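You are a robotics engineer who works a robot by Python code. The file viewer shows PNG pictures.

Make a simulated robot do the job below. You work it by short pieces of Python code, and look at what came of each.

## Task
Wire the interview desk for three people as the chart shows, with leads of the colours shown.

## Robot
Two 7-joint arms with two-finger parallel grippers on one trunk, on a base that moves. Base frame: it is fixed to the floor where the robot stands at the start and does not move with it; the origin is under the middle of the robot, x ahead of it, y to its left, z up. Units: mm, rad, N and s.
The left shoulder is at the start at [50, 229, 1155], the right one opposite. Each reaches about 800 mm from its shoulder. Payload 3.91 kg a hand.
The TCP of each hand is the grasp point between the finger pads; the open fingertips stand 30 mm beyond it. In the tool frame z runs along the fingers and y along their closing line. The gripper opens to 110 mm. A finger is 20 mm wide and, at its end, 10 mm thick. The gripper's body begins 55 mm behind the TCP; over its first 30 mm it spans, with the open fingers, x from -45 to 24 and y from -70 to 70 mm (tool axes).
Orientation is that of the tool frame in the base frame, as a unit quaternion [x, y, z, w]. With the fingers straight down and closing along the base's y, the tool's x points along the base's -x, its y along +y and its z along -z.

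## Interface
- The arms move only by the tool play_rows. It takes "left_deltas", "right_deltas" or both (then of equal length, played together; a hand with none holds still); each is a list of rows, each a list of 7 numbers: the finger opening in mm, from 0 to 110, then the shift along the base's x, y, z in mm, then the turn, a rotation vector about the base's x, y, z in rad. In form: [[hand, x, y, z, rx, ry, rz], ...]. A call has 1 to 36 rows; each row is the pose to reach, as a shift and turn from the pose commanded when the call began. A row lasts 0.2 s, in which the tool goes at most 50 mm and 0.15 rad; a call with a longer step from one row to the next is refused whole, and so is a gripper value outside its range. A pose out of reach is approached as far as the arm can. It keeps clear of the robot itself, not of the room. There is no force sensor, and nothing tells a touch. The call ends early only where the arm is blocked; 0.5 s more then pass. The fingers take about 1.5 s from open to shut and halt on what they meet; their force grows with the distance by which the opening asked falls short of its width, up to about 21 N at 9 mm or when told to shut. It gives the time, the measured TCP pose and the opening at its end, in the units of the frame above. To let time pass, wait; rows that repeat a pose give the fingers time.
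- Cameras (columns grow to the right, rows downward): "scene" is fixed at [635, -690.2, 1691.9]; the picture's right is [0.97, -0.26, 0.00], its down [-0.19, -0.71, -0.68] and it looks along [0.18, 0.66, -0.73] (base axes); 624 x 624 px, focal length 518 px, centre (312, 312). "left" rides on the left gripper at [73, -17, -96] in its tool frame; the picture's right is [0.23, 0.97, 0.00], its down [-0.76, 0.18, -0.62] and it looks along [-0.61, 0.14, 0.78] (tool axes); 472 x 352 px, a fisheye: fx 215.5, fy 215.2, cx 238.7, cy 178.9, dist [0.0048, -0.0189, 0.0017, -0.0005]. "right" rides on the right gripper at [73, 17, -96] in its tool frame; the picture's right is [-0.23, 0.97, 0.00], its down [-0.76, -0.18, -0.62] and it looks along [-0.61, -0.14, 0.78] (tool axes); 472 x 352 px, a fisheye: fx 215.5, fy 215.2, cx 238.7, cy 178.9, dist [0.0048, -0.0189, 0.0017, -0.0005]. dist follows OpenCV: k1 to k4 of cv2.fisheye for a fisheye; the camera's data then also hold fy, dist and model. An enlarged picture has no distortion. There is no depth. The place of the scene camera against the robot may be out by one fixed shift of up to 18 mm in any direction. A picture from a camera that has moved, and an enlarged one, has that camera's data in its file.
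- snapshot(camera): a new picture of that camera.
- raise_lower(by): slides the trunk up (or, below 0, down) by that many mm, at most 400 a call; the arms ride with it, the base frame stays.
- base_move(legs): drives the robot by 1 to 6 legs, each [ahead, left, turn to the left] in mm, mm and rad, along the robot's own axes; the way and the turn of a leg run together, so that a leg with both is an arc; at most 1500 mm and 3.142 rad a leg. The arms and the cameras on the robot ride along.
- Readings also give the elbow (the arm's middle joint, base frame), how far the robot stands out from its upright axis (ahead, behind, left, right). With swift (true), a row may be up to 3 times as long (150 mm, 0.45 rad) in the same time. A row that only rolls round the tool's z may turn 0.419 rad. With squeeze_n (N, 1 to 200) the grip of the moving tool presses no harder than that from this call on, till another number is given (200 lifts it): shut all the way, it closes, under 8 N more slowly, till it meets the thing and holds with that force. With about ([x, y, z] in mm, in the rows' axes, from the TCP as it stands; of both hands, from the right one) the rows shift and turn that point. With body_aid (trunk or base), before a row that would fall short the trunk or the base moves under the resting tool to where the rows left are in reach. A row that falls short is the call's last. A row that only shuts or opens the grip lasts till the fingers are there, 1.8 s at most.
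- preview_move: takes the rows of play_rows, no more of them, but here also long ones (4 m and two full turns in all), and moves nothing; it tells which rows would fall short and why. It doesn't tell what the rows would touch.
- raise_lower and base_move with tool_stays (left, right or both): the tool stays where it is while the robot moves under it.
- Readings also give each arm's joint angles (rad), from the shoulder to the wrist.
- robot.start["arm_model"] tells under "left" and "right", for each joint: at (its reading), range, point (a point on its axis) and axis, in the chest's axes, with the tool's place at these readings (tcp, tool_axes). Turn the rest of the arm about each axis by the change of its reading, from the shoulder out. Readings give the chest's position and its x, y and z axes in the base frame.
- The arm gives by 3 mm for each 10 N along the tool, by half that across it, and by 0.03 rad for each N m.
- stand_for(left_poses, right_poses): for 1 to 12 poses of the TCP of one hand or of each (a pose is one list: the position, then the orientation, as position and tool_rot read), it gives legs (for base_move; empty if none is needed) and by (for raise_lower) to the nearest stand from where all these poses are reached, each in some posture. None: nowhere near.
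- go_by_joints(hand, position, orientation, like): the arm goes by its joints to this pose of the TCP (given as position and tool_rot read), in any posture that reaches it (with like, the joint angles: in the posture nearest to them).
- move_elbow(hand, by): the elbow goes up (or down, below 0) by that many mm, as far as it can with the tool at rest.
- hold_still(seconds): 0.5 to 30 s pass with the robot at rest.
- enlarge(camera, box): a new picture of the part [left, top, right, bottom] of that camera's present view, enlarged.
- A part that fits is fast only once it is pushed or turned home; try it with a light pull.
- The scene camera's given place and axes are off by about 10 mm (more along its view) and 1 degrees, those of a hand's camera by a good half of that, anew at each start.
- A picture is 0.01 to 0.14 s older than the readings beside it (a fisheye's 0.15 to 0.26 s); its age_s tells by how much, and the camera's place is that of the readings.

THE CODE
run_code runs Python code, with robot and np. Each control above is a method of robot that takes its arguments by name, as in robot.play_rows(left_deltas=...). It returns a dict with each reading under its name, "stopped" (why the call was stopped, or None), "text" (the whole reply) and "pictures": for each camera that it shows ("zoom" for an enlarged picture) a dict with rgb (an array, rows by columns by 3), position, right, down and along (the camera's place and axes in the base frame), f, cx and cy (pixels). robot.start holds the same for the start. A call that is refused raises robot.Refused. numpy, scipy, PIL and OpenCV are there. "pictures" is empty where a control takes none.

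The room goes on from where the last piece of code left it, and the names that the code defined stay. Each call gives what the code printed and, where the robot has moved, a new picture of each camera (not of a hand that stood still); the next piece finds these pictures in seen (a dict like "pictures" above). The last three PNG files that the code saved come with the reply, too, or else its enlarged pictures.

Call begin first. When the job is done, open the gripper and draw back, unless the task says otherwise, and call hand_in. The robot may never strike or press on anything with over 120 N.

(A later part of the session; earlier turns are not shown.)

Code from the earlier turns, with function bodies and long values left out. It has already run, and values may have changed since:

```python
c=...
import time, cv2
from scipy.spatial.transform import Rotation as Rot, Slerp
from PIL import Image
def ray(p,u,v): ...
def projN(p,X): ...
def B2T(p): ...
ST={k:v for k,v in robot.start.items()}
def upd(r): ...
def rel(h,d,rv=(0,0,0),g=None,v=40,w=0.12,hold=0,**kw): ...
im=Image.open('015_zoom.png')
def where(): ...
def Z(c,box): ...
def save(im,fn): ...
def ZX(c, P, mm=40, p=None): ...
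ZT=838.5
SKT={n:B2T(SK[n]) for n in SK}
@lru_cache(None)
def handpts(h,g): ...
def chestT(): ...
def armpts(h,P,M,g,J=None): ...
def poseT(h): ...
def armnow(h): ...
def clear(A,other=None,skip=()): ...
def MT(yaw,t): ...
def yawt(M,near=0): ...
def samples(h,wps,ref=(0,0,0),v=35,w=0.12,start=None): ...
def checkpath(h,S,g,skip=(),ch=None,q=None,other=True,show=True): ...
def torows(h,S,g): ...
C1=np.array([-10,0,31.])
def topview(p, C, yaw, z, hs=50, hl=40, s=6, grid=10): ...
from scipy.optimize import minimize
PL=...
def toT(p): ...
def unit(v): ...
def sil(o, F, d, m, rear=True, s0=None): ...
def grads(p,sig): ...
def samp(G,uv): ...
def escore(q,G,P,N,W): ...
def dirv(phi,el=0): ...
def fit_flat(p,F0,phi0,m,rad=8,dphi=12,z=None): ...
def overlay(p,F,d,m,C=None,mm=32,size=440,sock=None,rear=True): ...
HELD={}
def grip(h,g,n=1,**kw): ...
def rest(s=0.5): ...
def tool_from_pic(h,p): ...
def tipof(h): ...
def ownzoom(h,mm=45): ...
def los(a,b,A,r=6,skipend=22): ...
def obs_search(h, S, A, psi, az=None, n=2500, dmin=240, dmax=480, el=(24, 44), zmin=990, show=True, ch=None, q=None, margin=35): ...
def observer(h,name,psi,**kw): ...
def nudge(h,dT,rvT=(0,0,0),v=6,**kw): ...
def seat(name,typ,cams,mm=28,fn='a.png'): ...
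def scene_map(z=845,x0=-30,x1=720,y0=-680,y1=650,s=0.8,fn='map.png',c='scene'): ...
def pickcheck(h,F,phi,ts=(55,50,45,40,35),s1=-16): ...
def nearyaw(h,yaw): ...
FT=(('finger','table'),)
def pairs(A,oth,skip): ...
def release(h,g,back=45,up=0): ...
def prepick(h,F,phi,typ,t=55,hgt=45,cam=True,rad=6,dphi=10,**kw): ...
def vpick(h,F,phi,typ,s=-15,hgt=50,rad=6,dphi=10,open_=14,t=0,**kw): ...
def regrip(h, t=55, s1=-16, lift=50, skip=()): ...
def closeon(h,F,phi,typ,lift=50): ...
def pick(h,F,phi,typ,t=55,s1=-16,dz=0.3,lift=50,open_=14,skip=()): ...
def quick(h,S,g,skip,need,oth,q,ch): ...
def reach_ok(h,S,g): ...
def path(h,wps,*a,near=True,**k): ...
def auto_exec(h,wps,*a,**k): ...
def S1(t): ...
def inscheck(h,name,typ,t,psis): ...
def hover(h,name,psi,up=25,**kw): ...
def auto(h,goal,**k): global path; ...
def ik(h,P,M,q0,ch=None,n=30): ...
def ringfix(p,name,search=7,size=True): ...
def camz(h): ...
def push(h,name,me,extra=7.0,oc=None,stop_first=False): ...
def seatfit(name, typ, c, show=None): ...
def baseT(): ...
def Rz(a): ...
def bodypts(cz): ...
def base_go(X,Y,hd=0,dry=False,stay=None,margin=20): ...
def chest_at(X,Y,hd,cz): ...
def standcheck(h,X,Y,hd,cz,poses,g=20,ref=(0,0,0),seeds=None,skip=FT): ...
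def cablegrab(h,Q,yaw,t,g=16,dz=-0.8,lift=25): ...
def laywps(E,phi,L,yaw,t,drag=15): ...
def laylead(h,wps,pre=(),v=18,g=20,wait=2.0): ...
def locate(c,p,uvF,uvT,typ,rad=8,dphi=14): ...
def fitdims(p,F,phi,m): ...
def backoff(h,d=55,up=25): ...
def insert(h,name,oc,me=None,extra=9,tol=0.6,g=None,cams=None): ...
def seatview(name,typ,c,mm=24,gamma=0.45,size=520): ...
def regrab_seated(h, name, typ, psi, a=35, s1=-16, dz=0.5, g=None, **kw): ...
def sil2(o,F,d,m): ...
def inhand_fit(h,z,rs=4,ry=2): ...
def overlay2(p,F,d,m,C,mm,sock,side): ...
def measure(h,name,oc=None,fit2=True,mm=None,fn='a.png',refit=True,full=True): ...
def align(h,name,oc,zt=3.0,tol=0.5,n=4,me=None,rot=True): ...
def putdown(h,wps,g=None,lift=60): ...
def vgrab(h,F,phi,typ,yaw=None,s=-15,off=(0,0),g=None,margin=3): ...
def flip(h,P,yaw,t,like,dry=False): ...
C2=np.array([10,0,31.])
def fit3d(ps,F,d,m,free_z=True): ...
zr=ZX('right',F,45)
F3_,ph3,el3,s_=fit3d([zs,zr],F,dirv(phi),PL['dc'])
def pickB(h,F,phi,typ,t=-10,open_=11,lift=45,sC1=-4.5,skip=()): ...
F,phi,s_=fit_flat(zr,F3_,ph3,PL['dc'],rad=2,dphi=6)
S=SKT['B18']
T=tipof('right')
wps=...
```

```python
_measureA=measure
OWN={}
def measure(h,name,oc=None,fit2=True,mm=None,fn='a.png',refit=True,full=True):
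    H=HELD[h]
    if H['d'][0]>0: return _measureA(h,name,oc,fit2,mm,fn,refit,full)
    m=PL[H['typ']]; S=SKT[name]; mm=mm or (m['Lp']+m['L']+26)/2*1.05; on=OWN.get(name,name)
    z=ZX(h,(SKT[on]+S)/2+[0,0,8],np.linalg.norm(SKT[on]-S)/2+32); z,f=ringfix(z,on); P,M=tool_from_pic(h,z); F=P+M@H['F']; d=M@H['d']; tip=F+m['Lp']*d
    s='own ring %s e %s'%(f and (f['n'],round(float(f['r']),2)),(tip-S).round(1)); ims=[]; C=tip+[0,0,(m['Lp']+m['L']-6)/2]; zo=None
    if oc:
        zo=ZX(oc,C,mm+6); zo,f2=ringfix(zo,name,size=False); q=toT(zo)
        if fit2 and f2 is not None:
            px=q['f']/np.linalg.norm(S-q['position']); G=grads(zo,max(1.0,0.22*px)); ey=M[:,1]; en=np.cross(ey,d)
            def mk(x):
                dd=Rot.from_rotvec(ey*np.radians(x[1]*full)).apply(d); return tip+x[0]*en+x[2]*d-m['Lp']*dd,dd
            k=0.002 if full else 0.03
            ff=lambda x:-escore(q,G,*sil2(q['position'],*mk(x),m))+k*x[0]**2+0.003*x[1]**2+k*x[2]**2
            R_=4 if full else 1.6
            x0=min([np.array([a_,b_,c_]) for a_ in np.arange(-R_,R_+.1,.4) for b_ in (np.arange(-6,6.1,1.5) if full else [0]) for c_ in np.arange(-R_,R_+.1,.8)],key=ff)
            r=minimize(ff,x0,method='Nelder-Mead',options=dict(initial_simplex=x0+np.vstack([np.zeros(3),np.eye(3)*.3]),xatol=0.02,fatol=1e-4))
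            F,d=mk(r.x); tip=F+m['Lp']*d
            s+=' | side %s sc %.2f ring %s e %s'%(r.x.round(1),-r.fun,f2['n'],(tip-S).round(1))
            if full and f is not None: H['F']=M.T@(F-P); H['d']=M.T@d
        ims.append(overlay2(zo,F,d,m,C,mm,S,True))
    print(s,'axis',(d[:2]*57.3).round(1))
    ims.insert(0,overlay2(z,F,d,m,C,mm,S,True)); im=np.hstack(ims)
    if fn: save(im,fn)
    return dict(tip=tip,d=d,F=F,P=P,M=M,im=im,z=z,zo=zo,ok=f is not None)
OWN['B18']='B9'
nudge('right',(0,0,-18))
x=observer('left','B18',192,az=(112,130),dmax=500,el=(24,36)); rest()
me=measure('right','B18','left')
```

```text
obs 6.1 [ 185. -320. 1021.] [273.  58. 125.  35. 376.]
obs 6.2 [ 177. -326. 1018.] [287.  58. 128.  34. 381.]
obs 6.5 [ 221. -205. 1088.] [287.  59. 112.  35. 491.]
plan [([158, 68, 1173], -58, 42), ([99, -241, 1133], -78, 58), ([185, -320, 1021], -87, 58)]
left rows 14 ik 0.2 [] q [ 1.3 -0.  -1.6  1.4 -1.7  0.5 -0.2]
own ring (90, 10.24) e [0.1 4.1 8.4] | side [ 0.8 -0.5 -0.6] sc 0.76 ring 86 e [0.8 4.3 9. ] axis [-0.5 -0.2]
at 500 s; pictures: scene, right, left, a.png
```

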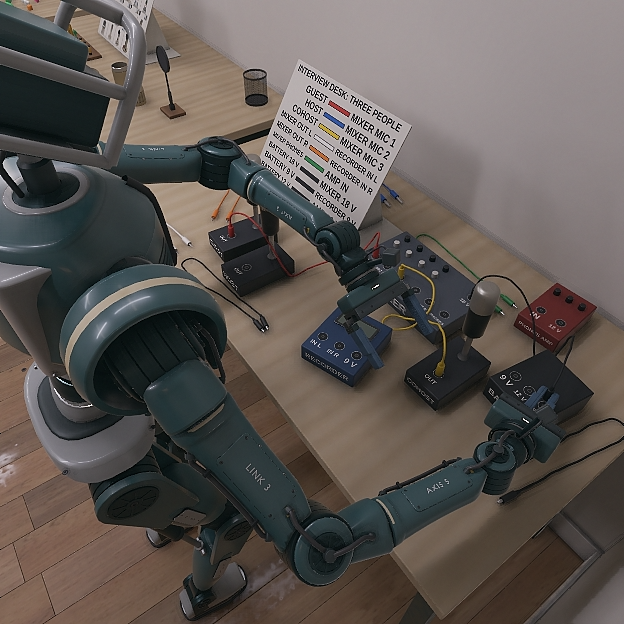

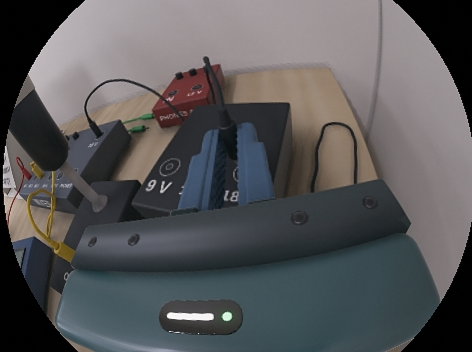

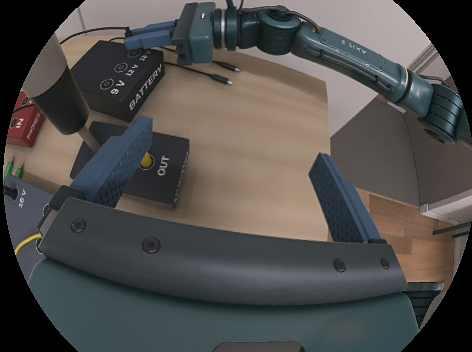

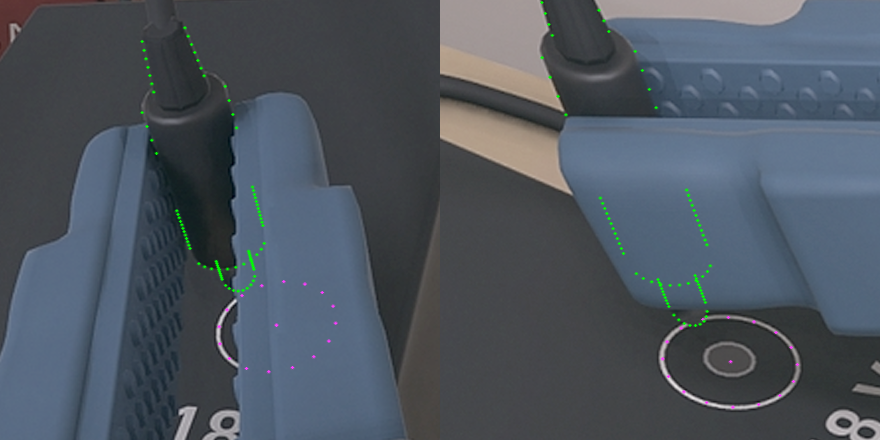

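```python
def insert(h,name,oc,me=None,extra=11,tol=0.6,g=None,cams=None,back=24):
    typ=HELD[h]['typ']
    me=align(h,name,oc,me=me,tol=tol); a=me['im']
    push(h,name,me,oc=oc,extra=extra)
    release(h,g or 2*PL[typ]['R']+11,back); rest()
    save(cv2.resize(np.hstack([a,np.array(Image.open('b.png'))]),None,fx=0.6,fy=0.6,interpolation=cv2.INTER_AREA),'a.png')
    save(np.hstack([seatview(name,typ,c,gamma=.75,size=400) for c in (cams or [h,oc])]),'b.png')
insert('right','B18','left',me,back=50)
```

```text
own ring (90, 10.37) e [-0.4 -0.8  4.6] | side [ 0.2  0.  -0.1] sc 0.65 ring 76 e [-0.2 -0.8  4.7] axis [-0.4 -0.2]
own ring (90, 10.32) e [-0.5 -1.3  2.2] | side [ 0.1 -0.  -0.1] sc 0.73 ring 66 e [-0.4 -1.3  2.3] axis [-0.4 -0.1]
own ring (90, 10.22) e [-0.  -0.3  3.3] | side [ 0.1  0.2 -0.1] sc 0.69 ring 69 e [ 0.1 -0.3  3.3] axis [-0.5 -0.2]
own ring (90, 10.25) e [-0.1 -0.1 -2.7] axis [-0.1 -0.1]
need 13.1 cmd/travel [(9.2, 6.1), (16.1, 8.4), (18.1, 13.1), (20.1, 13.5), (22.1, 13.2), (24.1, 13.1)]
right elev 34 ring (65, np.float64(10.27))
left elev 36 ring (72, np.float64(10.24))
at 514 s; pictures: scene, right, a.png, b.png
```

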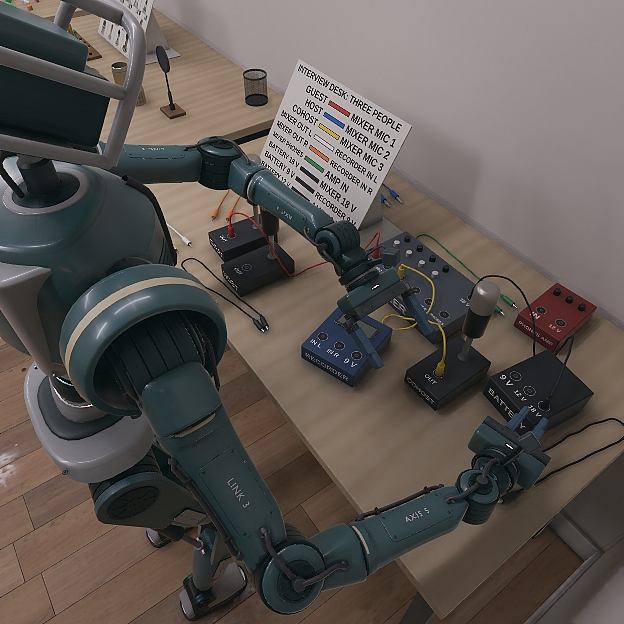

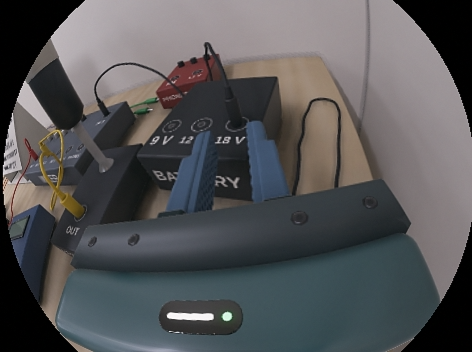

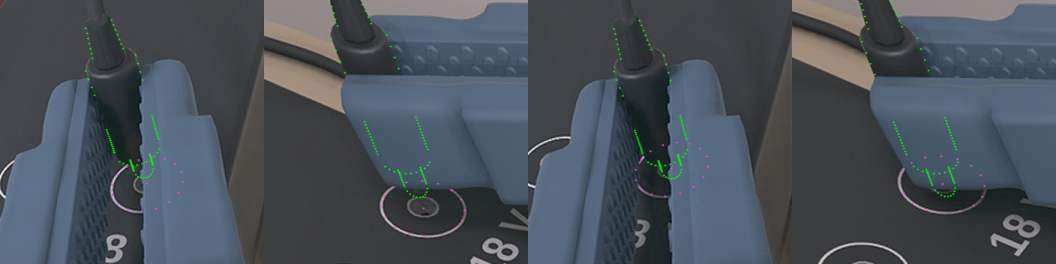

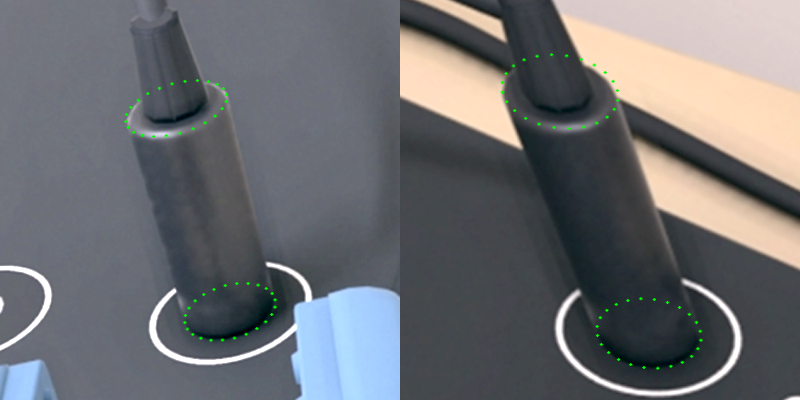

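```python
backoff('right',70,60)
auto('right',((40,-520,1080),10,35),g=24)
auto('left',((270,-130,1120),-30,35)); rest()
zl=ZX('left',(370,-210,900),150); zs=ZX('scene',(370,-210,900),150)
save(np.hstack([zs['rgb'],cv2.copyMakeBorder(zl['rgb'],0,152,0,0,0)]),'a.png'); where()
```

```text
right rows 5 ik 0.0 [(31, 'finger', 'bat', 0)] q [-0.4  1.   0.3  1.7 -0.8  0.3 -1.3]
plan [([100, -586, 1056], 11, 57), ([40, -520, 1080], 10, 35)]
right rows 9 ik 0.1 [] q [-0.7  0.8  1.2  2.4 -1.7  1.5 -0.1]
plan [([270, -130, 1120], -30, 35)]
left rows 9 ik 0.2 [] q [ 1.7  0.3 -1.6  1.7 -1.9  1.2  1. ]
left T [ 268.1 -131.  1118.5] z [ 0.5  -0.28 -0.82] x [ 0.71 -0.41  0.57] g 110.1 elb [ 106.  215. 1262.] q [ 1.67  0.26 -1.55  1.67 -1.96  1.23  0.97]
right T [  42.6 -520.3 1080.1] z [ 0.56  0.1  -0.82] x [0.81 0.14 0.57] g 23.6 elb [-348. -558. 1144.] q [-1.09  0.92  1.33  2.35 -1.65  1.27 -0.04]
base T [-247.  -72.] hd -0.4 chest z 1230.8 t 520.6
at 521 s; pictures: scene, right, left, a.png
```

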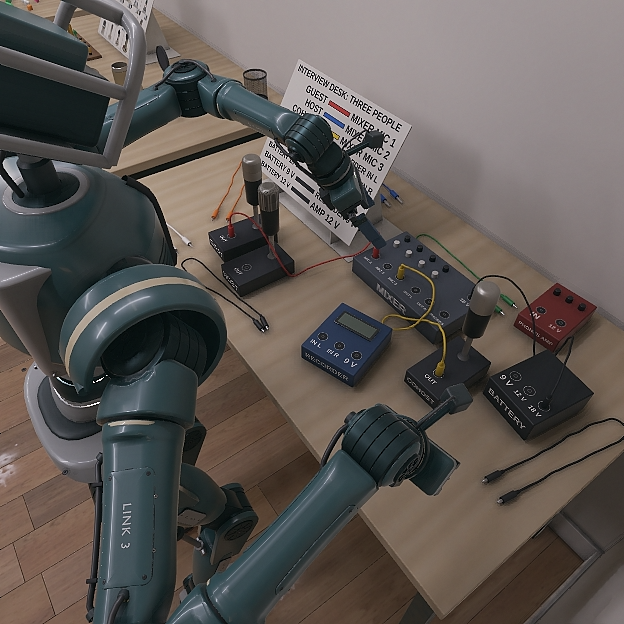

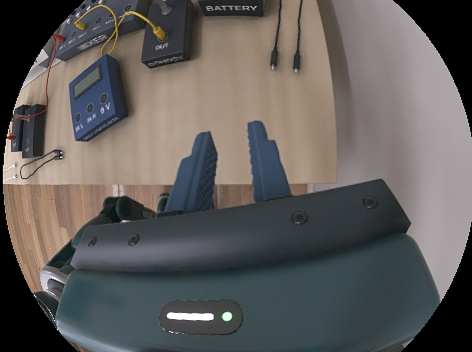

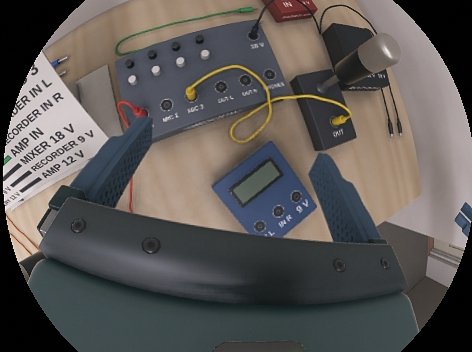

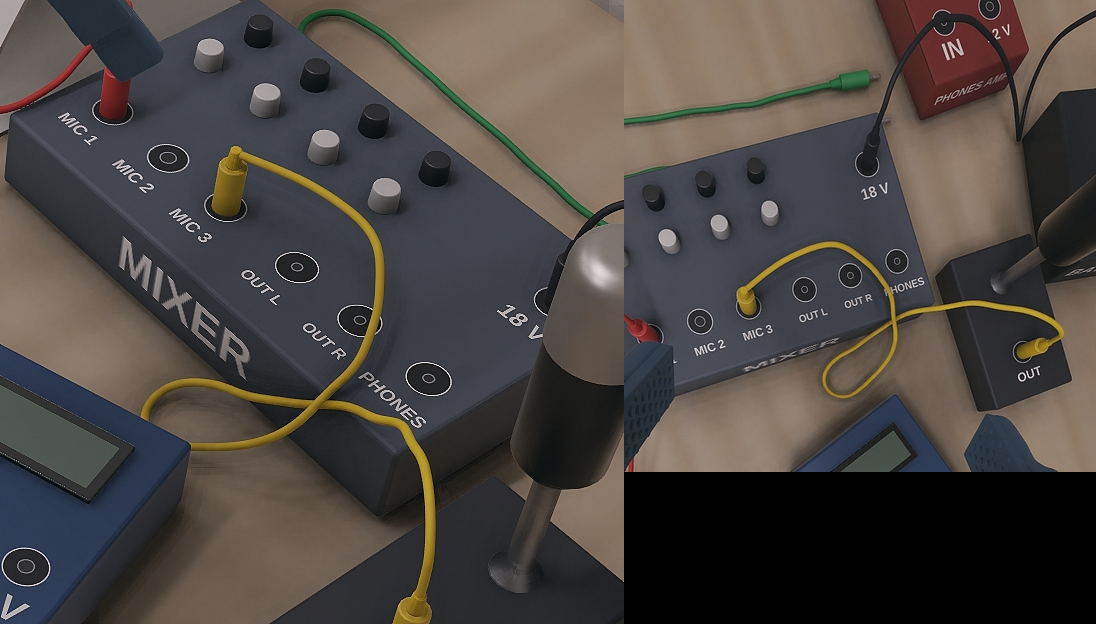

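```python
def colmask(p,col):
    hsv=cv2.cvtColor(cv2.GaussianBlur(p['rgb'],(0,0),0.8),cv2.COLOR_RGB2HSV).astype(int); H,Sa,V=hsv[...,0],hsv[...,1],hsv[...,2]
    m={'yellow':(H>19)&(H<33)&(Sa>130),'green':(H>55)&(H<85)&(Sa>90),'red':((H<6)|(H>172))&(Sa>120),'orange':(H>6)&(H<16)&(Sa>160),'blue':(H>105)&(H<120)&(Sa>150),'white':(Sa<30)&(V>150),'black':V<55}[col]
    return cv2.distanceTransform(m.astype(np.uint8),cv2.DIST_L2,3)
def snapto(D,uv,r=6):
    u,v=map(int,uv); w=D[v-r:v+r+1,u-r:u+r+1]; yy,xx=np.mgrid[-r:r+1,-r:r+1]; i=np.unravel_index((w-0.08*np.hypot(xx,yy)).argmax(),w.shape); return u+i[1]-r,v+i[0]-r
def cable3d(pa,uv,pb,col,z0=838,z1=1020):
    uv=snapto(colmask(pa,col),uv); o,d=ray(pa,*uv); zs_=np.arange(z0,z1,0.5); X=o+d*((zs_-o[2])/d[2])[:,None]; s=samp(colmask(pb,col)[...,None],projN(pb,X))[:,0]; out=[]; i=0
    while i<len(s):
        if s[i]>0.8:
            j=i
            while j<len(s) and s[j]>0.8: j+=1
            out.append(B2T(X[i:j].mean(0)).round(1)); i=j
        i+=1
    return out
for uv in[(160,262),(185,248),(207,244),(235,256),(255,280),(267,305),(268,345),(240,385),(203,380),(290,312),(350,304),(400,315)]:
    print(uv,cable3d(zl,uv,zs,'yellow'))
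```

```text
(160, 262) [array([ 408.1, -158.9,  922.7])]
(185, 248) [array([ 431.5, -195.6,  878. ]), array([ 413.4, -186.5,  920.2])]
(207, 244) [array([ 413.5, -204.6,  916.5]), array([ 413.1, -204.3,  917.5]), array([ 412. , -203.7,  920. ]), array([ 411.1, -203. ,  922.2])]
(235, 256) [array([ 392.9, -224.3,  921.5]), array([ 379.1, -211.2,  959.7])]
(255, 280) [array([ 394.6, -263.1,  845.7]), array([ 375.7, -239.1,  909.7]), array([ 352.5, -209.7,  988.2])]
(267, 305) [array([ 363.5, -253.7,  875.5]), array([ 358.4, -245.3,  897.5]), array([ 333.5, -204.8, 1004.5])]
(268, 345) [array([ 328.6, -243.6,  877.5]), array([ 326.6, -238.4,  892. ]), array([ 311.2, -198.3, 1006. ])]
(240, 385) [array([ 302.9, -210.7,  849.5]), array([ 300.7, -201.5,  887.7])]
(203, 380) [array([ 320.4, -174. ,  846.5])]
(290, 312) [array([ 348.4, -261.5,  894.2]), array([ 344.9, -254. ,  912. ]), array([ 324.2, -210.4, 1015. ])]
(350, 304) [array([ 335.9, -310.3,  912.7]), array([ 325.7, -274.8,  971.7])]
(400, 315) [array([ 313.3, -329.3,  945.5]), array([ 313.2, -328.6,  946.5]), array([ 313.1, -327.9,  947.5]), array([ 312.9, -327.1,  948.5]), array([ 307. , -288.8, 1000.5])]
at 521 s; pictures: none, as the robot has not moved
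```

```python
auto('left',((120,170,1200),-50,35))
path('right',[((110,-440,1180),15,30)])
flip('right',(110,-440,1180),15,30,[1.7,0.9,-1.3,2.0,-1.6,1.4,0.8])
GP=np.array([0,0,25.])
auto('right',((360,-241,955),25,30),g=22,ref=GP,post=[((378,-238,910),25,30)]); rest()
zr=ZX('right',(378,-238,905),50); c=projN(toT(zr),np.array([376,-239,909.7])); print(c)
im=zr['rgb'].copy(); cv2.drawMarker(im,(int(c[0]),int(c[1])),(255,0,0),0,12); save(im,'a.png')
```

```text
plan [([120, 170, 1200], -50, 35)]
left rows 10 ik 0.0 [] q [ 1.8  1.4 -1.3  2.3 -1.2  1.3  0. ]
right rows 5 ik 0.2 [] q [-0.6  1.4  1.1  2.3 -1.5  1.5  0.3]
flip to [ 1.7   1.7  -1.25  2.27 -1.46  1.43  0.34] err 0.0 clear (113.26905027325813, 'upper', 'wallR')
left T [ 120.3  166.6 1202.4] z [ 0.37 -0.44 -0.82] x [ 0.52 -0.63  0.58] g 110.1 elb [-135.  463. 1250.] q [ 1.49  1.44 -1.03  2.3  -1.29  1.3   0.04]
right T [ 110.3 -440.7 1179.4] z [ 0.48  0.13 -0.87] x [0.84 0.22 0.5 ] g 23.6 elb [-218. -612. 1230.] q [-1.07  1.43  1.5   2.29 -1.51  1.45  0.34]
base T [-247.  -72.] hd -0.4 chest z 1245.4 t 529.5
[('ik j[1, 2] end', 48), (('finger', 'comic'), 41), (('body', 'comic'), 20), ('ik j[4] mid', 16), ('ik j[1, 2] mid', 14)]
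Traceback (most recent call last):
  File "code90", line 6, in <module>
    auto('right',((360,-241,955),25,30),g=22,ref=GP,post=[((378,-238,910),25,30)]); rest()
    ~~~~^^^^^^^^^^^^^^^^^^^^^^^^^^^^^^^^^^^^^^^^^^^^^^^^^^^^^^^^^^^^^^^^^^^^^^^^^^
  File "code37", line 54, in auto
    raise Exception('no plan (%.0f s)'%(time.time()-T0))
Exception: no plan (22 s)
at 529 s; pictures: scene, right, left
```

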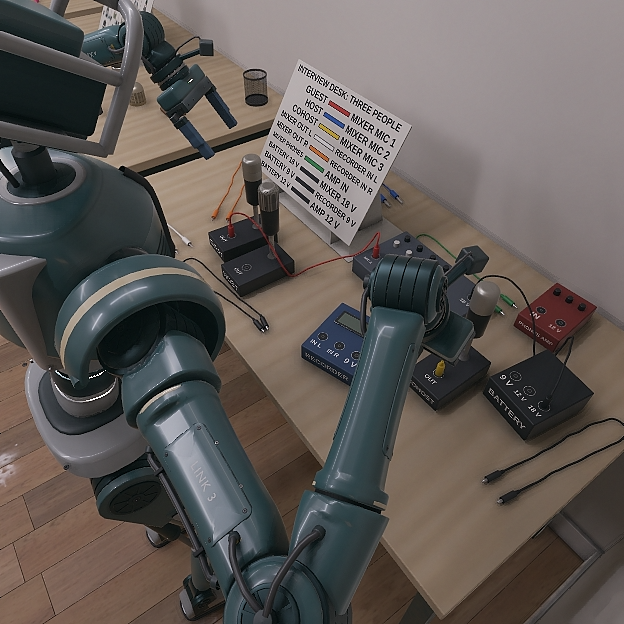

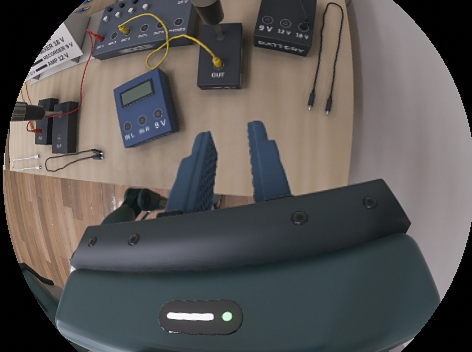

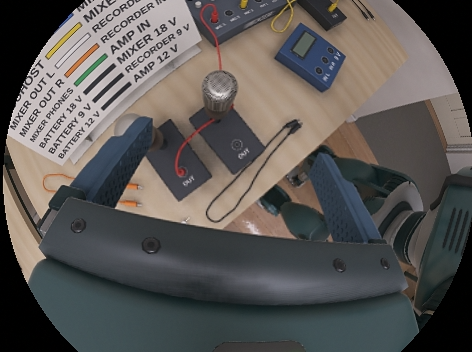

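```python
flip('right',(210,-290,1230),15,30,[1.9,0.7,-1.5,1.9,-1.6,1.4,0.8])
```

```text
flip to [ 1.95  1.04 -1.5   2.06 -1.57  1.45  0.78] err 0.0 clear (115.87053900472654, 'upper', 'wallR')
left T [ 120.2  166.8 1202.5] z [ 0.37 -0.44 -0.82] x [ 0.52 -0.63  0.58] g 110.1 elb [-135.  463. 1250.] q [ 1.48  1.44 -1.03  2.3  -1.29  1.3   0.04]
right T [ 210.2 -288.6 1230.2] z [ 0.48  0.13 -0.87] x [0.84 0.22 0.5 ] g 23.6 elb [ -34. -562. 1307.] q [ 1.94  1.04 -1.48  2.06 -1.58  1.46  0.78]
base T [-247.  -72.] hd -0.4 chest z 1245.6 t 535.9
at 536 s; pictures: scene, right
```

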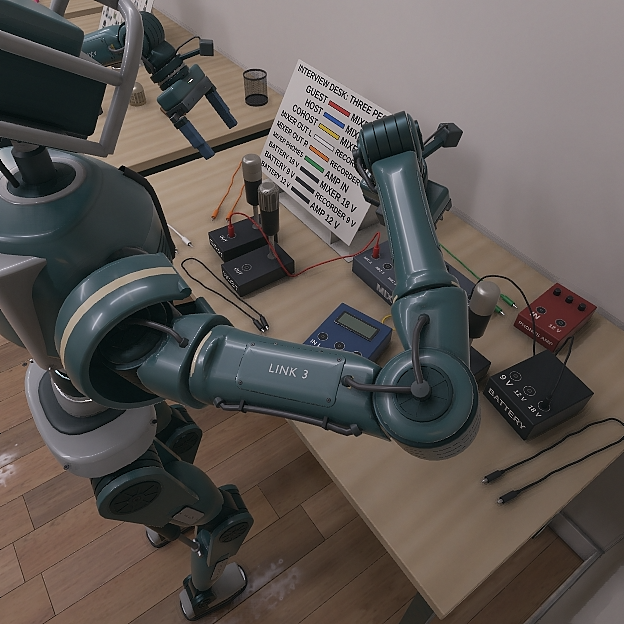

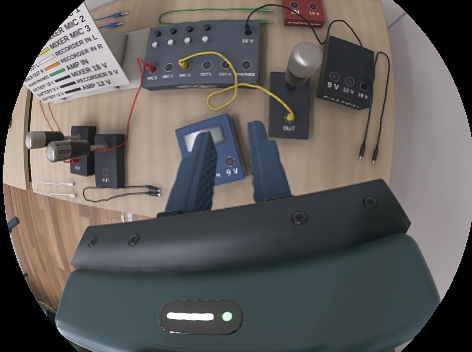

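```python
auto('right',((360,-238,955),15,30),g=22,ref=GP,pre=[((300,-200,1120),15,30)],post=[((378,-238,910),15,30)]); rest()
zr=ZX('right',(378,-238,905),50); c=projN(toT(zr),np.array([376,-239,909.7]))
print(cable3d(zr,c,zs,'yellow'))
im=zr['rgb'].copy(); cv2.drawMarker(im,(int(c[0]),int(c[1])),(255,0,0),0,12); save(im,'a.png')
```

```text
plan [([300, -200, 1120], 15, 30), ([360, -238, 955], 15, 30)]
right rows 11 ik 0.0 [(27, 'body', 'comic', 10)] q [ 1.4  0.7 -1.7  1.5 -2.1  1.   0.8]
[array([ 381.7, -233. ,  847.7]), array([ 376.4, -238.9,  909.7]), array([ 374. , -241.5,  937.7])]
at 539 s; pictures: scene, right, a.png
```

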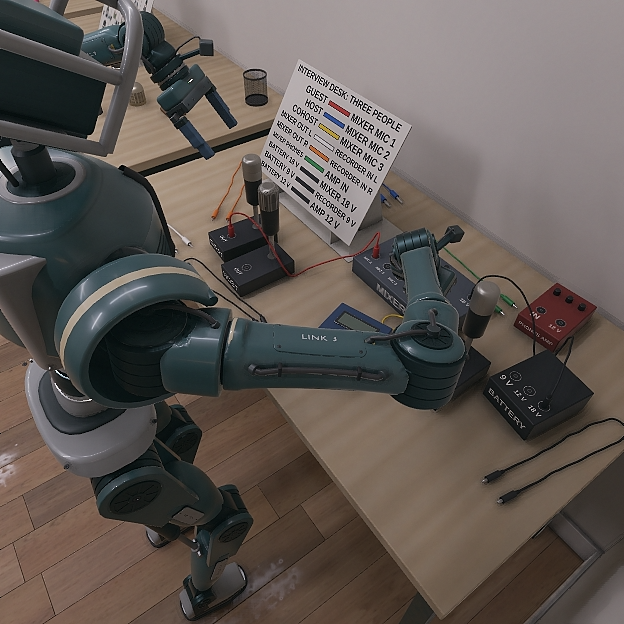

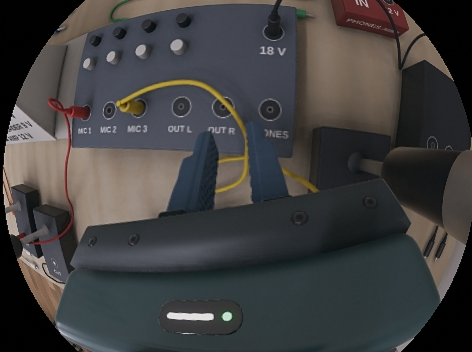

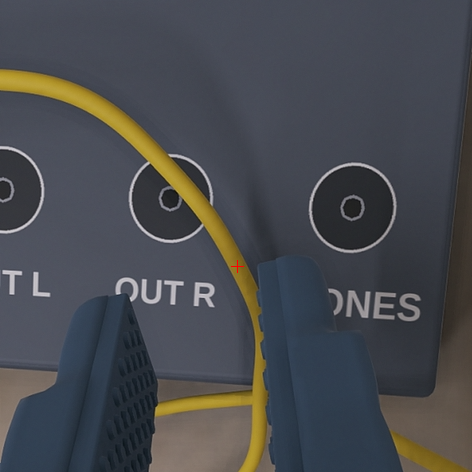

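```python
path('right',[((376,-238.5,935),25,30),((376.5,-238.5,909),25,30)],g=26,ref=GP,v=10,margin=3)
grip('right',0,2); print(ST['right_grip_width'])
path('right',[((365,-225,925),30,30),((330,-185,920),40,25),((308,-135,885),30,20),((308,-120,862),20,15)],ref=GP,v=14,margin=3)
grip('right',26,2); path('right',[((290,-125,960),20,20),((270,-140,1060),15,30)],ref=GP,v=20); rest(1)
save(ZX('right',(360,-200,890),150)['rgb'],'a.png')
```

```text
right rows 6 ik 0.0 [(10, 'finger', 'mixer', 5), (12, 'body', 'comic', 5), (25, 'body', 'costem', 5)] q [ 1.3  0.6 -1.6  1.4 -2.   0.8  0.4]
  now [(11, 'body', 'comic'), (11, 'finger', 'mixer')]
3.3
right rows 15 ik 0.0 [(15, 'finger', 'table', 14), (17, 'body', 'comic', 0), (19, 'finger', 'mixer', 0), (32, 'body', 'costem', 0)] q [ 1.3  0.3 -1.7  1.3 -2.   1.1  0.7]
  now [(17, 'finger', 'table'), (27, 'finger', 'mixer')]
right rows 12 ik 0.0 [(26, 'finger', 'mixer', 0), (33, 'finger', 'table', 0)] q [ 1.7  0.6 -1.7  1.9 -2.   1.3  1.2]
at 550 s; pictures: scene, right, a.png
```

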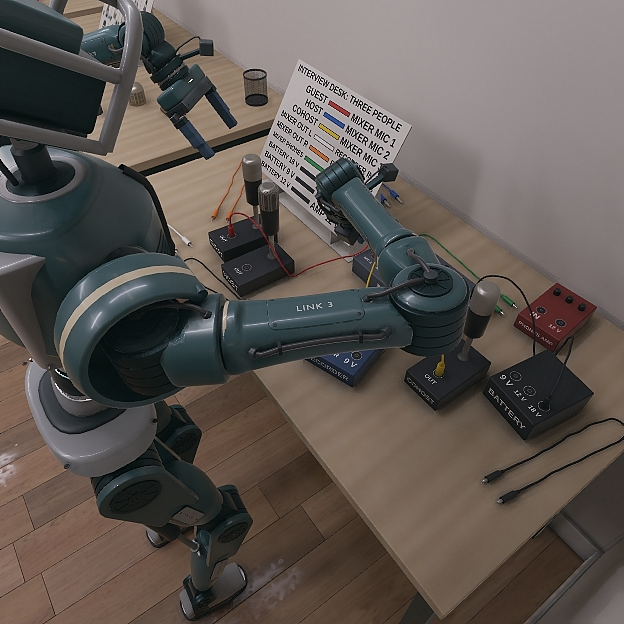

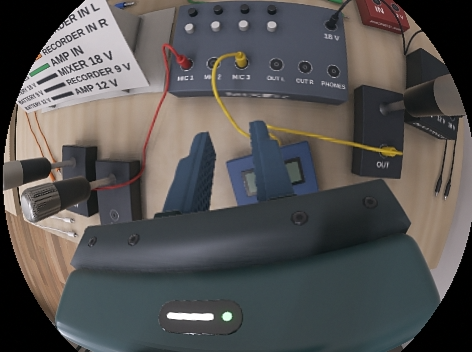

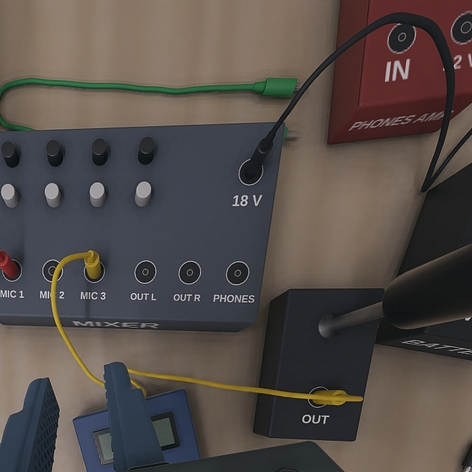

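```python
path('right',[((200,-400,1250),0,50),((170,-480,1330),-20,65)])
auto('left',((-20,260,1230),-60,20))
base_go(-280,0,20); base_go(-270,20,40)
upd(robot.raise_lower(by=-130)); base_go(-215,20,40); where()
auto('right',((555,-25,ZT+85),25,28),g=22,ref=C1,post=[((572,-10,ZT),25,28)],box=((400,-200,1000),(560,-60,1250)))
rest(); zr=ZX('right',(570,-20,840),55)
save(topview(zr,(570,-20),0,840.5,50,50,s=6),'a.png'); where()
```

```text
right rows 13 ik 0.0 [] q [ 2.   1.5 -1.3  2.3 -2.1  1.5  1. ]
plan [([-20, 260, 1230], -60, 20)]
left rows 5 ik 0.1 [] q [ 1.5  1.9 -0.8  2.4 -0.9  1.7 -0.4]
t: 555.0
left_position: [531.2, 289.3, 1228.2]
left_tool_rot: [0.924, -0.338, 0.166, 0.062]
left_grip_width: 110.1
left_joint angles: [1.614, 1.866, -0.897, 2.344, -0.885, 1.745, -0.38]
left_elbow: [228.9, 382.6, 1258.2]
right_position: [958.8, -348.1, 1329.4]
right_tool_rot: [0.844, 0.002, 0.536, 0.001]
right_grip_width: 26.3
right_joint angles: [1.993, 1.536, -1.316, 2.288, -2.093, 1.492, 0.984]
right_elbow: [683.2, -586.1, 1264.6]
left joints allow a turn about the tool's z of: [2.618, -4.014]
trunk travel left (down, up): [-465.0, 38.0]
robot x, y, heading: [429.5, -106.9, 0.341]
stands out: [455.0, 295.0, 597.0, 601.0]
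chest position: [428.7, -105.8, 1245.2]
chest axes: [[0.9415, 0.3369, 0.0], [-0.3369, 0.9415, -0.0001], [-0.0001, 0.0, 1.0]]
[]
Traceback (most recent call last):
  File "code94", line 3, in <module>
    auto('left',((-20,260,1230),-60,20))
    ~~~~^^^^^^^^^^^^^^^^^^^^^^^^^^^^^^^^
  File "code37", line 50, in auto
    a=attempt(cands); cands=[]
  File "code37", line 31, in attempt
    if not dry: path(h,c[1],g,ref,v,w,skip,margin=min(0,min(p0.values())-5),**kw)
                ~~~~^^^^^^^^^^^^^^^^^^^^^^^^^^^^^^^^^^^^^^^^^^^^^^^^^^^^^^^^^^^^^
  File "code22", line 112, in path
    if r['stopped'] or e>tol: print(r['text']); raise Exception('off by %.1f'%e)
                                                ^^^^^^^^^^^^^^^^^^^^^^^^^^^^^^^^
Exception: off by 7.6
at 555 s; pictures: scene, right, left
```

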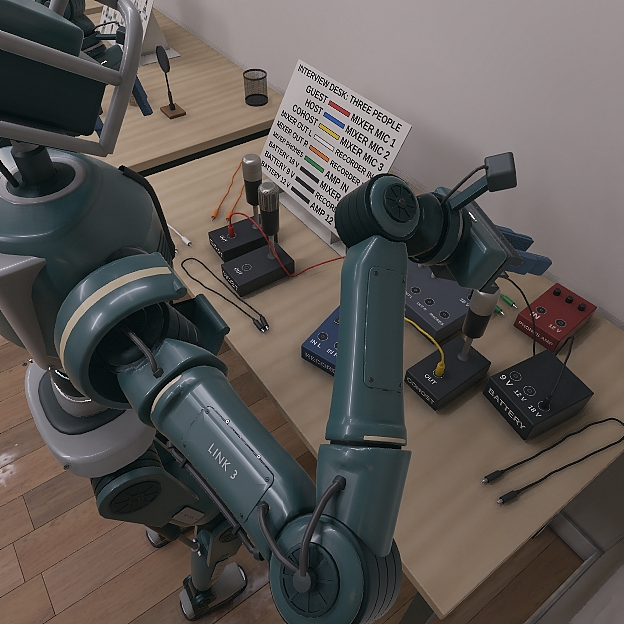

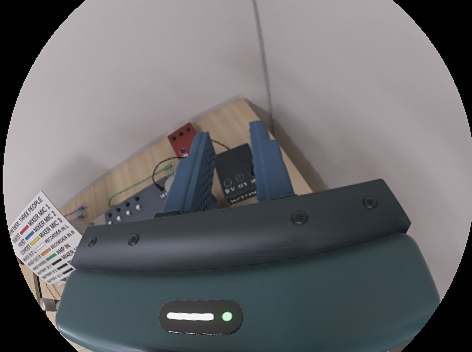

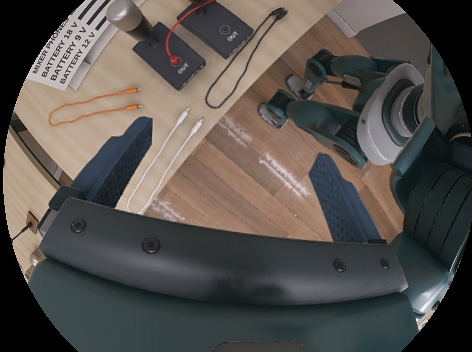

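```python
base_go(-280,0,20); base_go(-270,20,40)
upd(robot.raise_lower(by=-130)); base_go(-215,20,40); where()
auto('right',((555,-25,ZT+85),25,28),g=22,ref=C1,post=[((572,-10,ZT),25,28)],box=((400,-200,1000),(560,-60,1250)))
rest(); zr=ZX('right',(570,-20,840),55)
save(topview(zr,(570,-20),0,840.5,50,50,s=6),'a.png'); where()
```

```text
base way [(116, ('rightupper', 'wallR')), (118, ('rightfore', 'wallR')), (134, ('trunk', 'table'))]
base [-283.2    1.9   20.6]
base way [(107, ('trunk', 'table')), (213, ('trunk', 'hostbase')), (217, ('rightupper', 'comic'))]
base [-266.9   19.7   40.1]
base way [(52, ('trunk', 'table')), (101, ('rightupper', 'comic')), (103, ('rightfore', 'comic'))]
base [-216.6   20.3   40.2]
left T [-256.   423.9 1100.1] z [ 0.32 -0.12 -0.94] x [ 0.88 -0.32  0.34] g 110.1 elb [-573.  410. 1125.] q [ 1.6   1.86 -0.89  2.34 -0.89  1.75 -0.37]
right T [ 365.   -24.5 1199.5] z [ 0.85  0.32 -0.43] x [0.4  0.15 0.9 ] g 26.3 elb [ 187. -348. 1133.] q [ 2.    1.54 -1.32  2.29 -2.09  1.49  0.98]
base T [-217.   20.] hd 40.2 chest z 1115.1 t 562.4
plan [([518, -102, 1000], 23, 47), ([555, -25, 924], 25, 28)]
right rows 12 ik 0.0 [(15, 'body', 'chart', 11), (33, 'wrist', 'chart', 11)] q [ 1.5  1.2 -1.4  1.3 -1.8  1.2  0.4]
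  now [(15, 'body', 'chart'), (30, 'wrist', 'chart')]
left T [-255.9  424.  1100.1] z [ 0.32 -0.12 -0.94] x [ 0.88 -0.32  0.34] g 110.1 elb [-573.  410. 1128.] q [ 1.63  1.85 -0.91  2.35 -0.89  1.75 -0.37]
right T [549.3 -25.4 952.2] z [ 0.43  0.2  -0.88] x [0.8  0.38 0.47] g 22.0 elb [ 246. -268. 1122.] q [ 1.61  1.23 -1.62  1.34 -1.75  1.12  0.42]
base T [-216.   20.] hd 40.2 chest z 1118.1 t 565.8
at 566 s; pictures: scene, right, left, a.png
```

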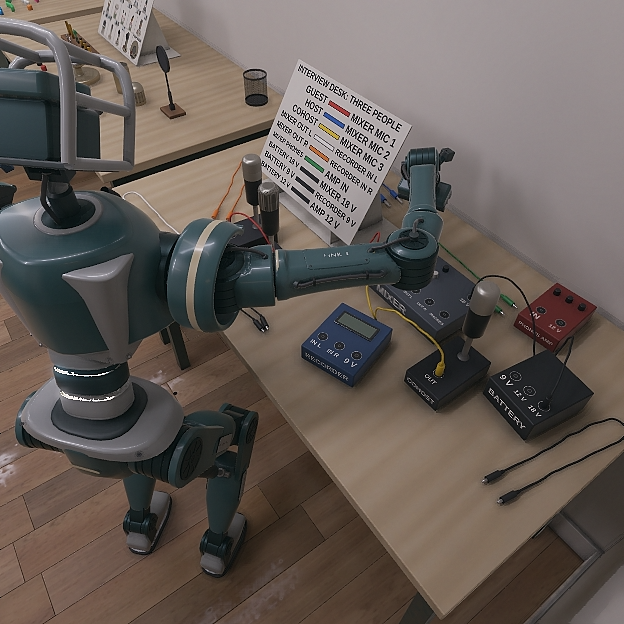

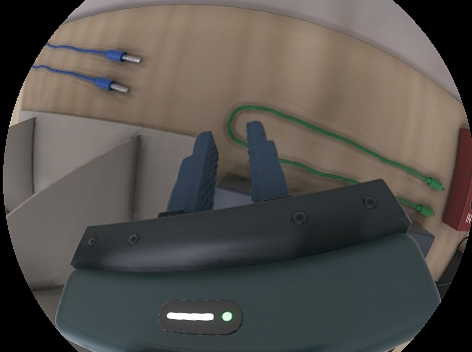

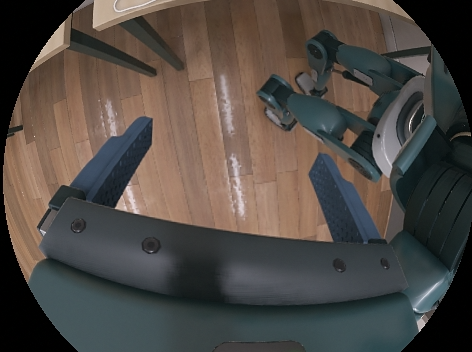

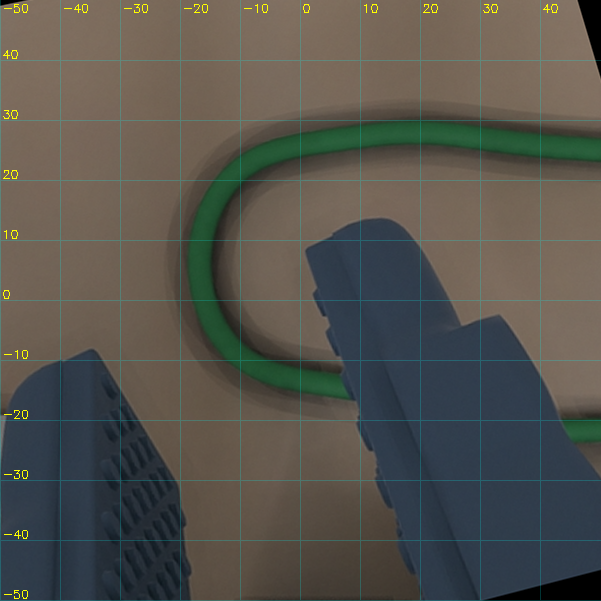

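```python
for yaw,t in[(25,28),(25,22),(35,25),(15,20),(30,15)]:
    M=MT(yaw,t); P=np.array([569,-4.3,ZT-0.8])-M@C1; q,e,J=ik('right',P,M,ST['right_joint angles'])
    print(yaw,t,round(e,1),q[3].round(2),[(round(d),k,n) for d,k,n in clear(armpts('right',P,M,16,J),None,FT)[:4]])
```

```text
25 28 0.0 1.2 [(-5, 'body', 'knobs'), (10, 'body', 'mixer'), (13, 'finger', 'plate'), (19, 'wrist', 'chart')]
25 22 0.0 1.07 [(2, 'body', 'knobs'), (14, 'finger', 'plate'), (17, 'body', 'mixer'), (18, 'wrist', 'chart')]
35 25 0.0 1.1 [(-1, 'body', 'knobs'), (12, 'finger', 'plate'), (13, 'body', 'mixer'), (20, 'finger', 'mixer')]
15 20 0.0 1.03 [(5, 'body', 'knobs'), (9, 'wrist', 'chart'), (16, 'finger', 'plate'), (19, 'fore', 'chart')]
30 15 0.0 0.86 [(11, 'body', 'knobs'), (14, 'finger', 'plate'), (24, 'body', 'mixer'), (27, 'wrist', 'chart')]
at 566 s; pictures: none, as the robot has not moved
```

```python
M=MT(24,14); P=np.array([565,-5.8,ZT-0.8])-M@C1; q,e,J=ik('right',P,M,ST['right_joint angles']); print(e,[(round(d),k,n) for d,k,n in clear(armpts('right',P,M,16,J),None,FT)[:4]])
path('right',[((565,-20,ZT+75),24,14),((565,-6,ZT+50),24,14)],ref=C1,v=15,margin=8)
cablegrab('right',(565,-5.8),24,14,g=15)
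```

```text
0.025748319793241384 [(11, 'body', 'knobs'), (12, 'finger', 'plate'), (22, 'wrist', 'chart'), (25, 'fore', 'chart')]
right rows 5 ik 0.0 [(3, 'wrist', 'chart', 4), (13, 'fore', 'chart', 4), (21, 'body', 'chart', 0), (32, 'body', 'stand2', 4)] q [ 1.5  1.  -1.6  0.9 -1.6  1.3  0.2]
Traceback (most recent call last):
  File "code97", line 3, in <module>
    path('right',[((565,-20,ZT+75),24,14),((565,-6,ZT+50),24,14)],ref=C1,v=15,margin=8)
    ~~~~^^^^^^^^^^^^^^^^^^^^^^^^^^^^^^^^^^^^^^^^^^^^^^^^^^^^^^^^^^^^^^^^^^^^^^^^^^^^^^^
  File "code40", line 9, in path
    return _path(h,out,*a,**k)
  File "code22", line 104, in path
    if bad: raise Exception('clearance %s'%bad)
            ^^^^^^^^^^^^^^^^^^^^^^^^^^^^^^^^^^^
Exception: clearance [(3, 'wrist', 'chart', 4), (13, 'fore', 'chart', 4)]
at 566 s; pictures: none, as the robot has not moved
```

```python
path('right',[((568,-32,ZT+65),24,16),((567,-22,ZT+32),24,15),((565,-7,ZT+10),24,14)],g=15,ref=C1,v=10,margin=7,skip=FT)
path('right',[((565,-5.8,ZT-0.8),24,14)],ref=C1,v=4,margin=7,skip=FT)
grip('right',0,2); print(ST['right_grip_width'])
path('right',[((566,-8,ZT+12),24,14),((570,-35,ZT+45),24,18)],ref=C1,v=8,margin=7,skip=FT); rest(); print(ST['right_grip_width'])
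```

```text
right rows 11 ik 0.0 [(14, 'finger', 'plate', 10), (18, 'wrist', 'chart', 10), (21, 'body', 'chart', 0), (22, 'body', 'knobs', 10)] q [ 1.4  1.  -1.5  0.9 -1.6  1.2  0.2]
  now [(16, 'finger', 'plate'), (18, 'wrist', 'chart')]
right rows 4 ik 0.0 [(11, 'body', 'knobs', 3), (12, 'finger', 'plate', 3), (19, 'wrist', 'chart', 0), (25, 'body', 'mixer', 3)] q [ 1.5  0.9 -1.6  0.9 -1.6  1.2  0.2]
  now [(12, 'body', 'knobs'), (13, 'finger', 'plate')]
3.1
right rows 8 ik 0.0 [(19, 'body', 'knobs', 0), (19, 'wrist', 'chart', 1), (20, 'finger', 'plate', 0), (25, 'fore', 'chart', 1)] q [ 1.5  1.1 -1.5  1.  -1.7  1.2  0.2]
3.1
at 573 s; pictures: scene, right
```

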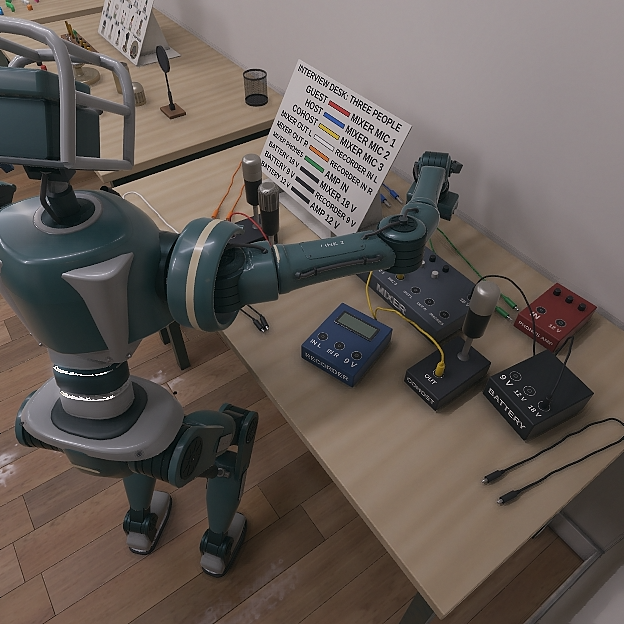

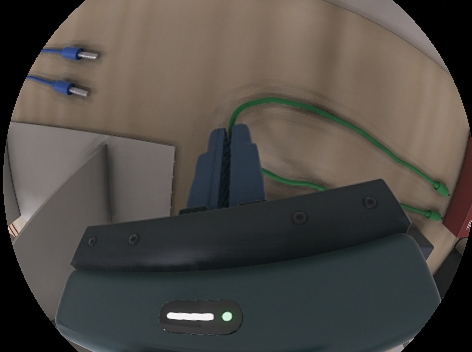

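```python
path('right',[((582,-65,960),20,30),((595,-100,1080),15,45),((595,-120,1200),10,60),((575,-130,1310),5,68)],ref=C1,v=20,margin=12)
rest(1.5); z=Z('scene',[330,40,560,270])
upd(robot.raise_lower(by=115))
path('right',[((460,-160,1400),5,68),((300,-220,1380),10,60)],ref=C1,v=20)
base_go(-300,-30,20,stay='right'); base_go(-370,-120,0,stay='right'); rest(2); where()
```

```text
right rows 25 ik 0.0 [(36, 'wrist', 'chart', 0)] q [ 2.1  1.3 -1.3  1.4 -2.3  1.4  0.5]
right rows 16 ik 0.1 [] q [ 1.9  1.8 -0.5  2.1 -1.7  2.   0.6]
base way [(53, ('trunk', 'table')), (162, ('trunk', 'hostbase')), (186, ('trunk', 'rec'))]
base [-298.5  -30.6   20.1]
base way [(159, ('trunk', 'table')), (272, ('trunk', 'rec')), (286, ('trunk', 'hostbase'))]
base [-367.7 -120.9   -0.1]
left T [-140.1  214.3 1215. ] z [ 0.17 -0.3  -0.94] x [ 0.47 -0.81  0.34] g 110.1 elb [-392.  408. 1241.] q [ 1.8   1.86 -1.11  2.38 -0.94  1.75 -0.37]
right T [ 280.  -225.7 1408.4] z [ 0.85  0.15 -0.5 ] x [0.5  0.09 0.86] g 3.1 elb [ -42. -454. 1343.] q [ 1.88  0.39 -1.19  1.27 -2.12  1.31  0.68]
base T [-368. -121.] hd -0.1 chest z 1249.8 t 598.5
at 599 s; pictures: scene, right, left, 1156_zoom.png
```

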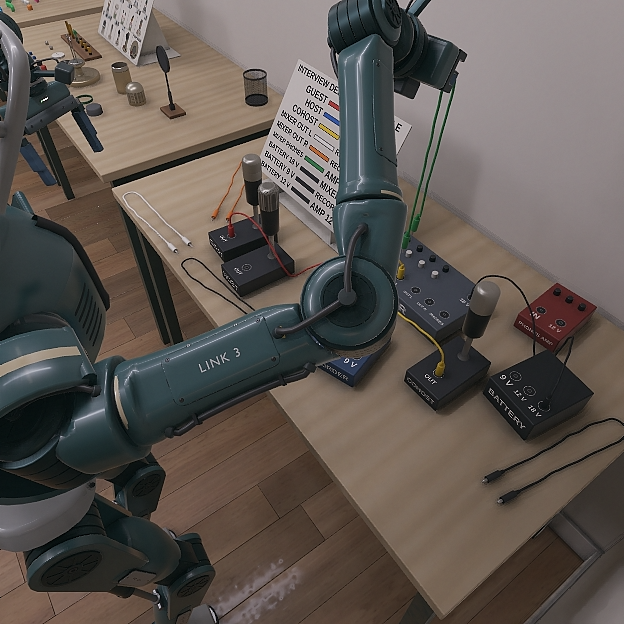

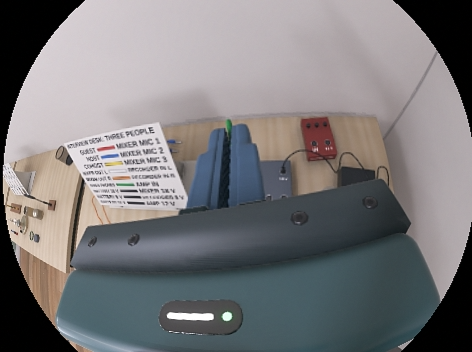

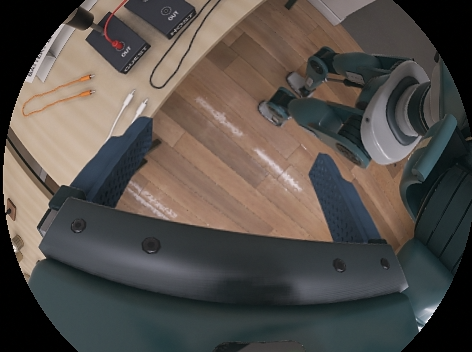

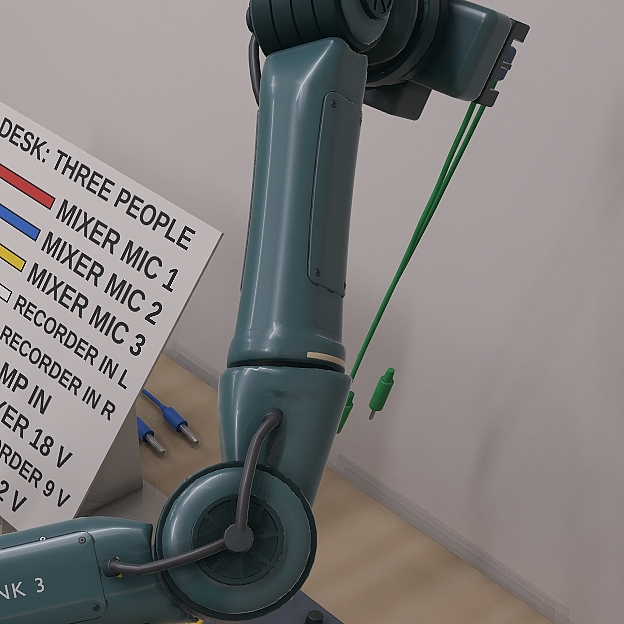

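```python
rest(4); zs=Z('scene',[360,190,450,280]); 
path('left',[((-60,120,1150),-40,70)]); rest(2)
zl=ZX('left',(300,-225,1090),90); zs=Z('scene',[360,190,450,280])
save(np.hstack([zs['rgb'],cv2.copyMakeBorder(zl['rgb'],0,152,0,0,0)]),'a.png')
```

```text
left rows 8 ik 130.6 [] q [ 1.6  2.1 -1.8  2.5 -1.3  0.3 -0.5]
Traceback (most recent call last):
  File "code100", line 3, in <module>
    path('left',[((-60,120,1150),-40,70)]); rest(2)
    ~~~~^^^^^^^^^^^^^^^^^^^^^^^^^^^^^^^^^^
  File "code40", line 9, in path
    return _path(h,out,*a,**k)
  File "code22", line 110, in path
    if not t.startswith('every row is in reach'): raise Exception('preview: '+t)
                                                  ^^^^^^^^^^^^^^^^^^^^^^^^^^^^^^
Exception: preview: left hand would fall short: row 4, 5, 6, 7, 8 (row 4: joint 4 at its end (1 is at the shoulder); short by 7.0 mm and 0.052 rad; the last pose is in reach with the trunk moved by -200.0 mm; with body_aid the robot looks for a place from which the rows are in reach)
at 608 s; pictures: scene, 1165_zoom.png
```

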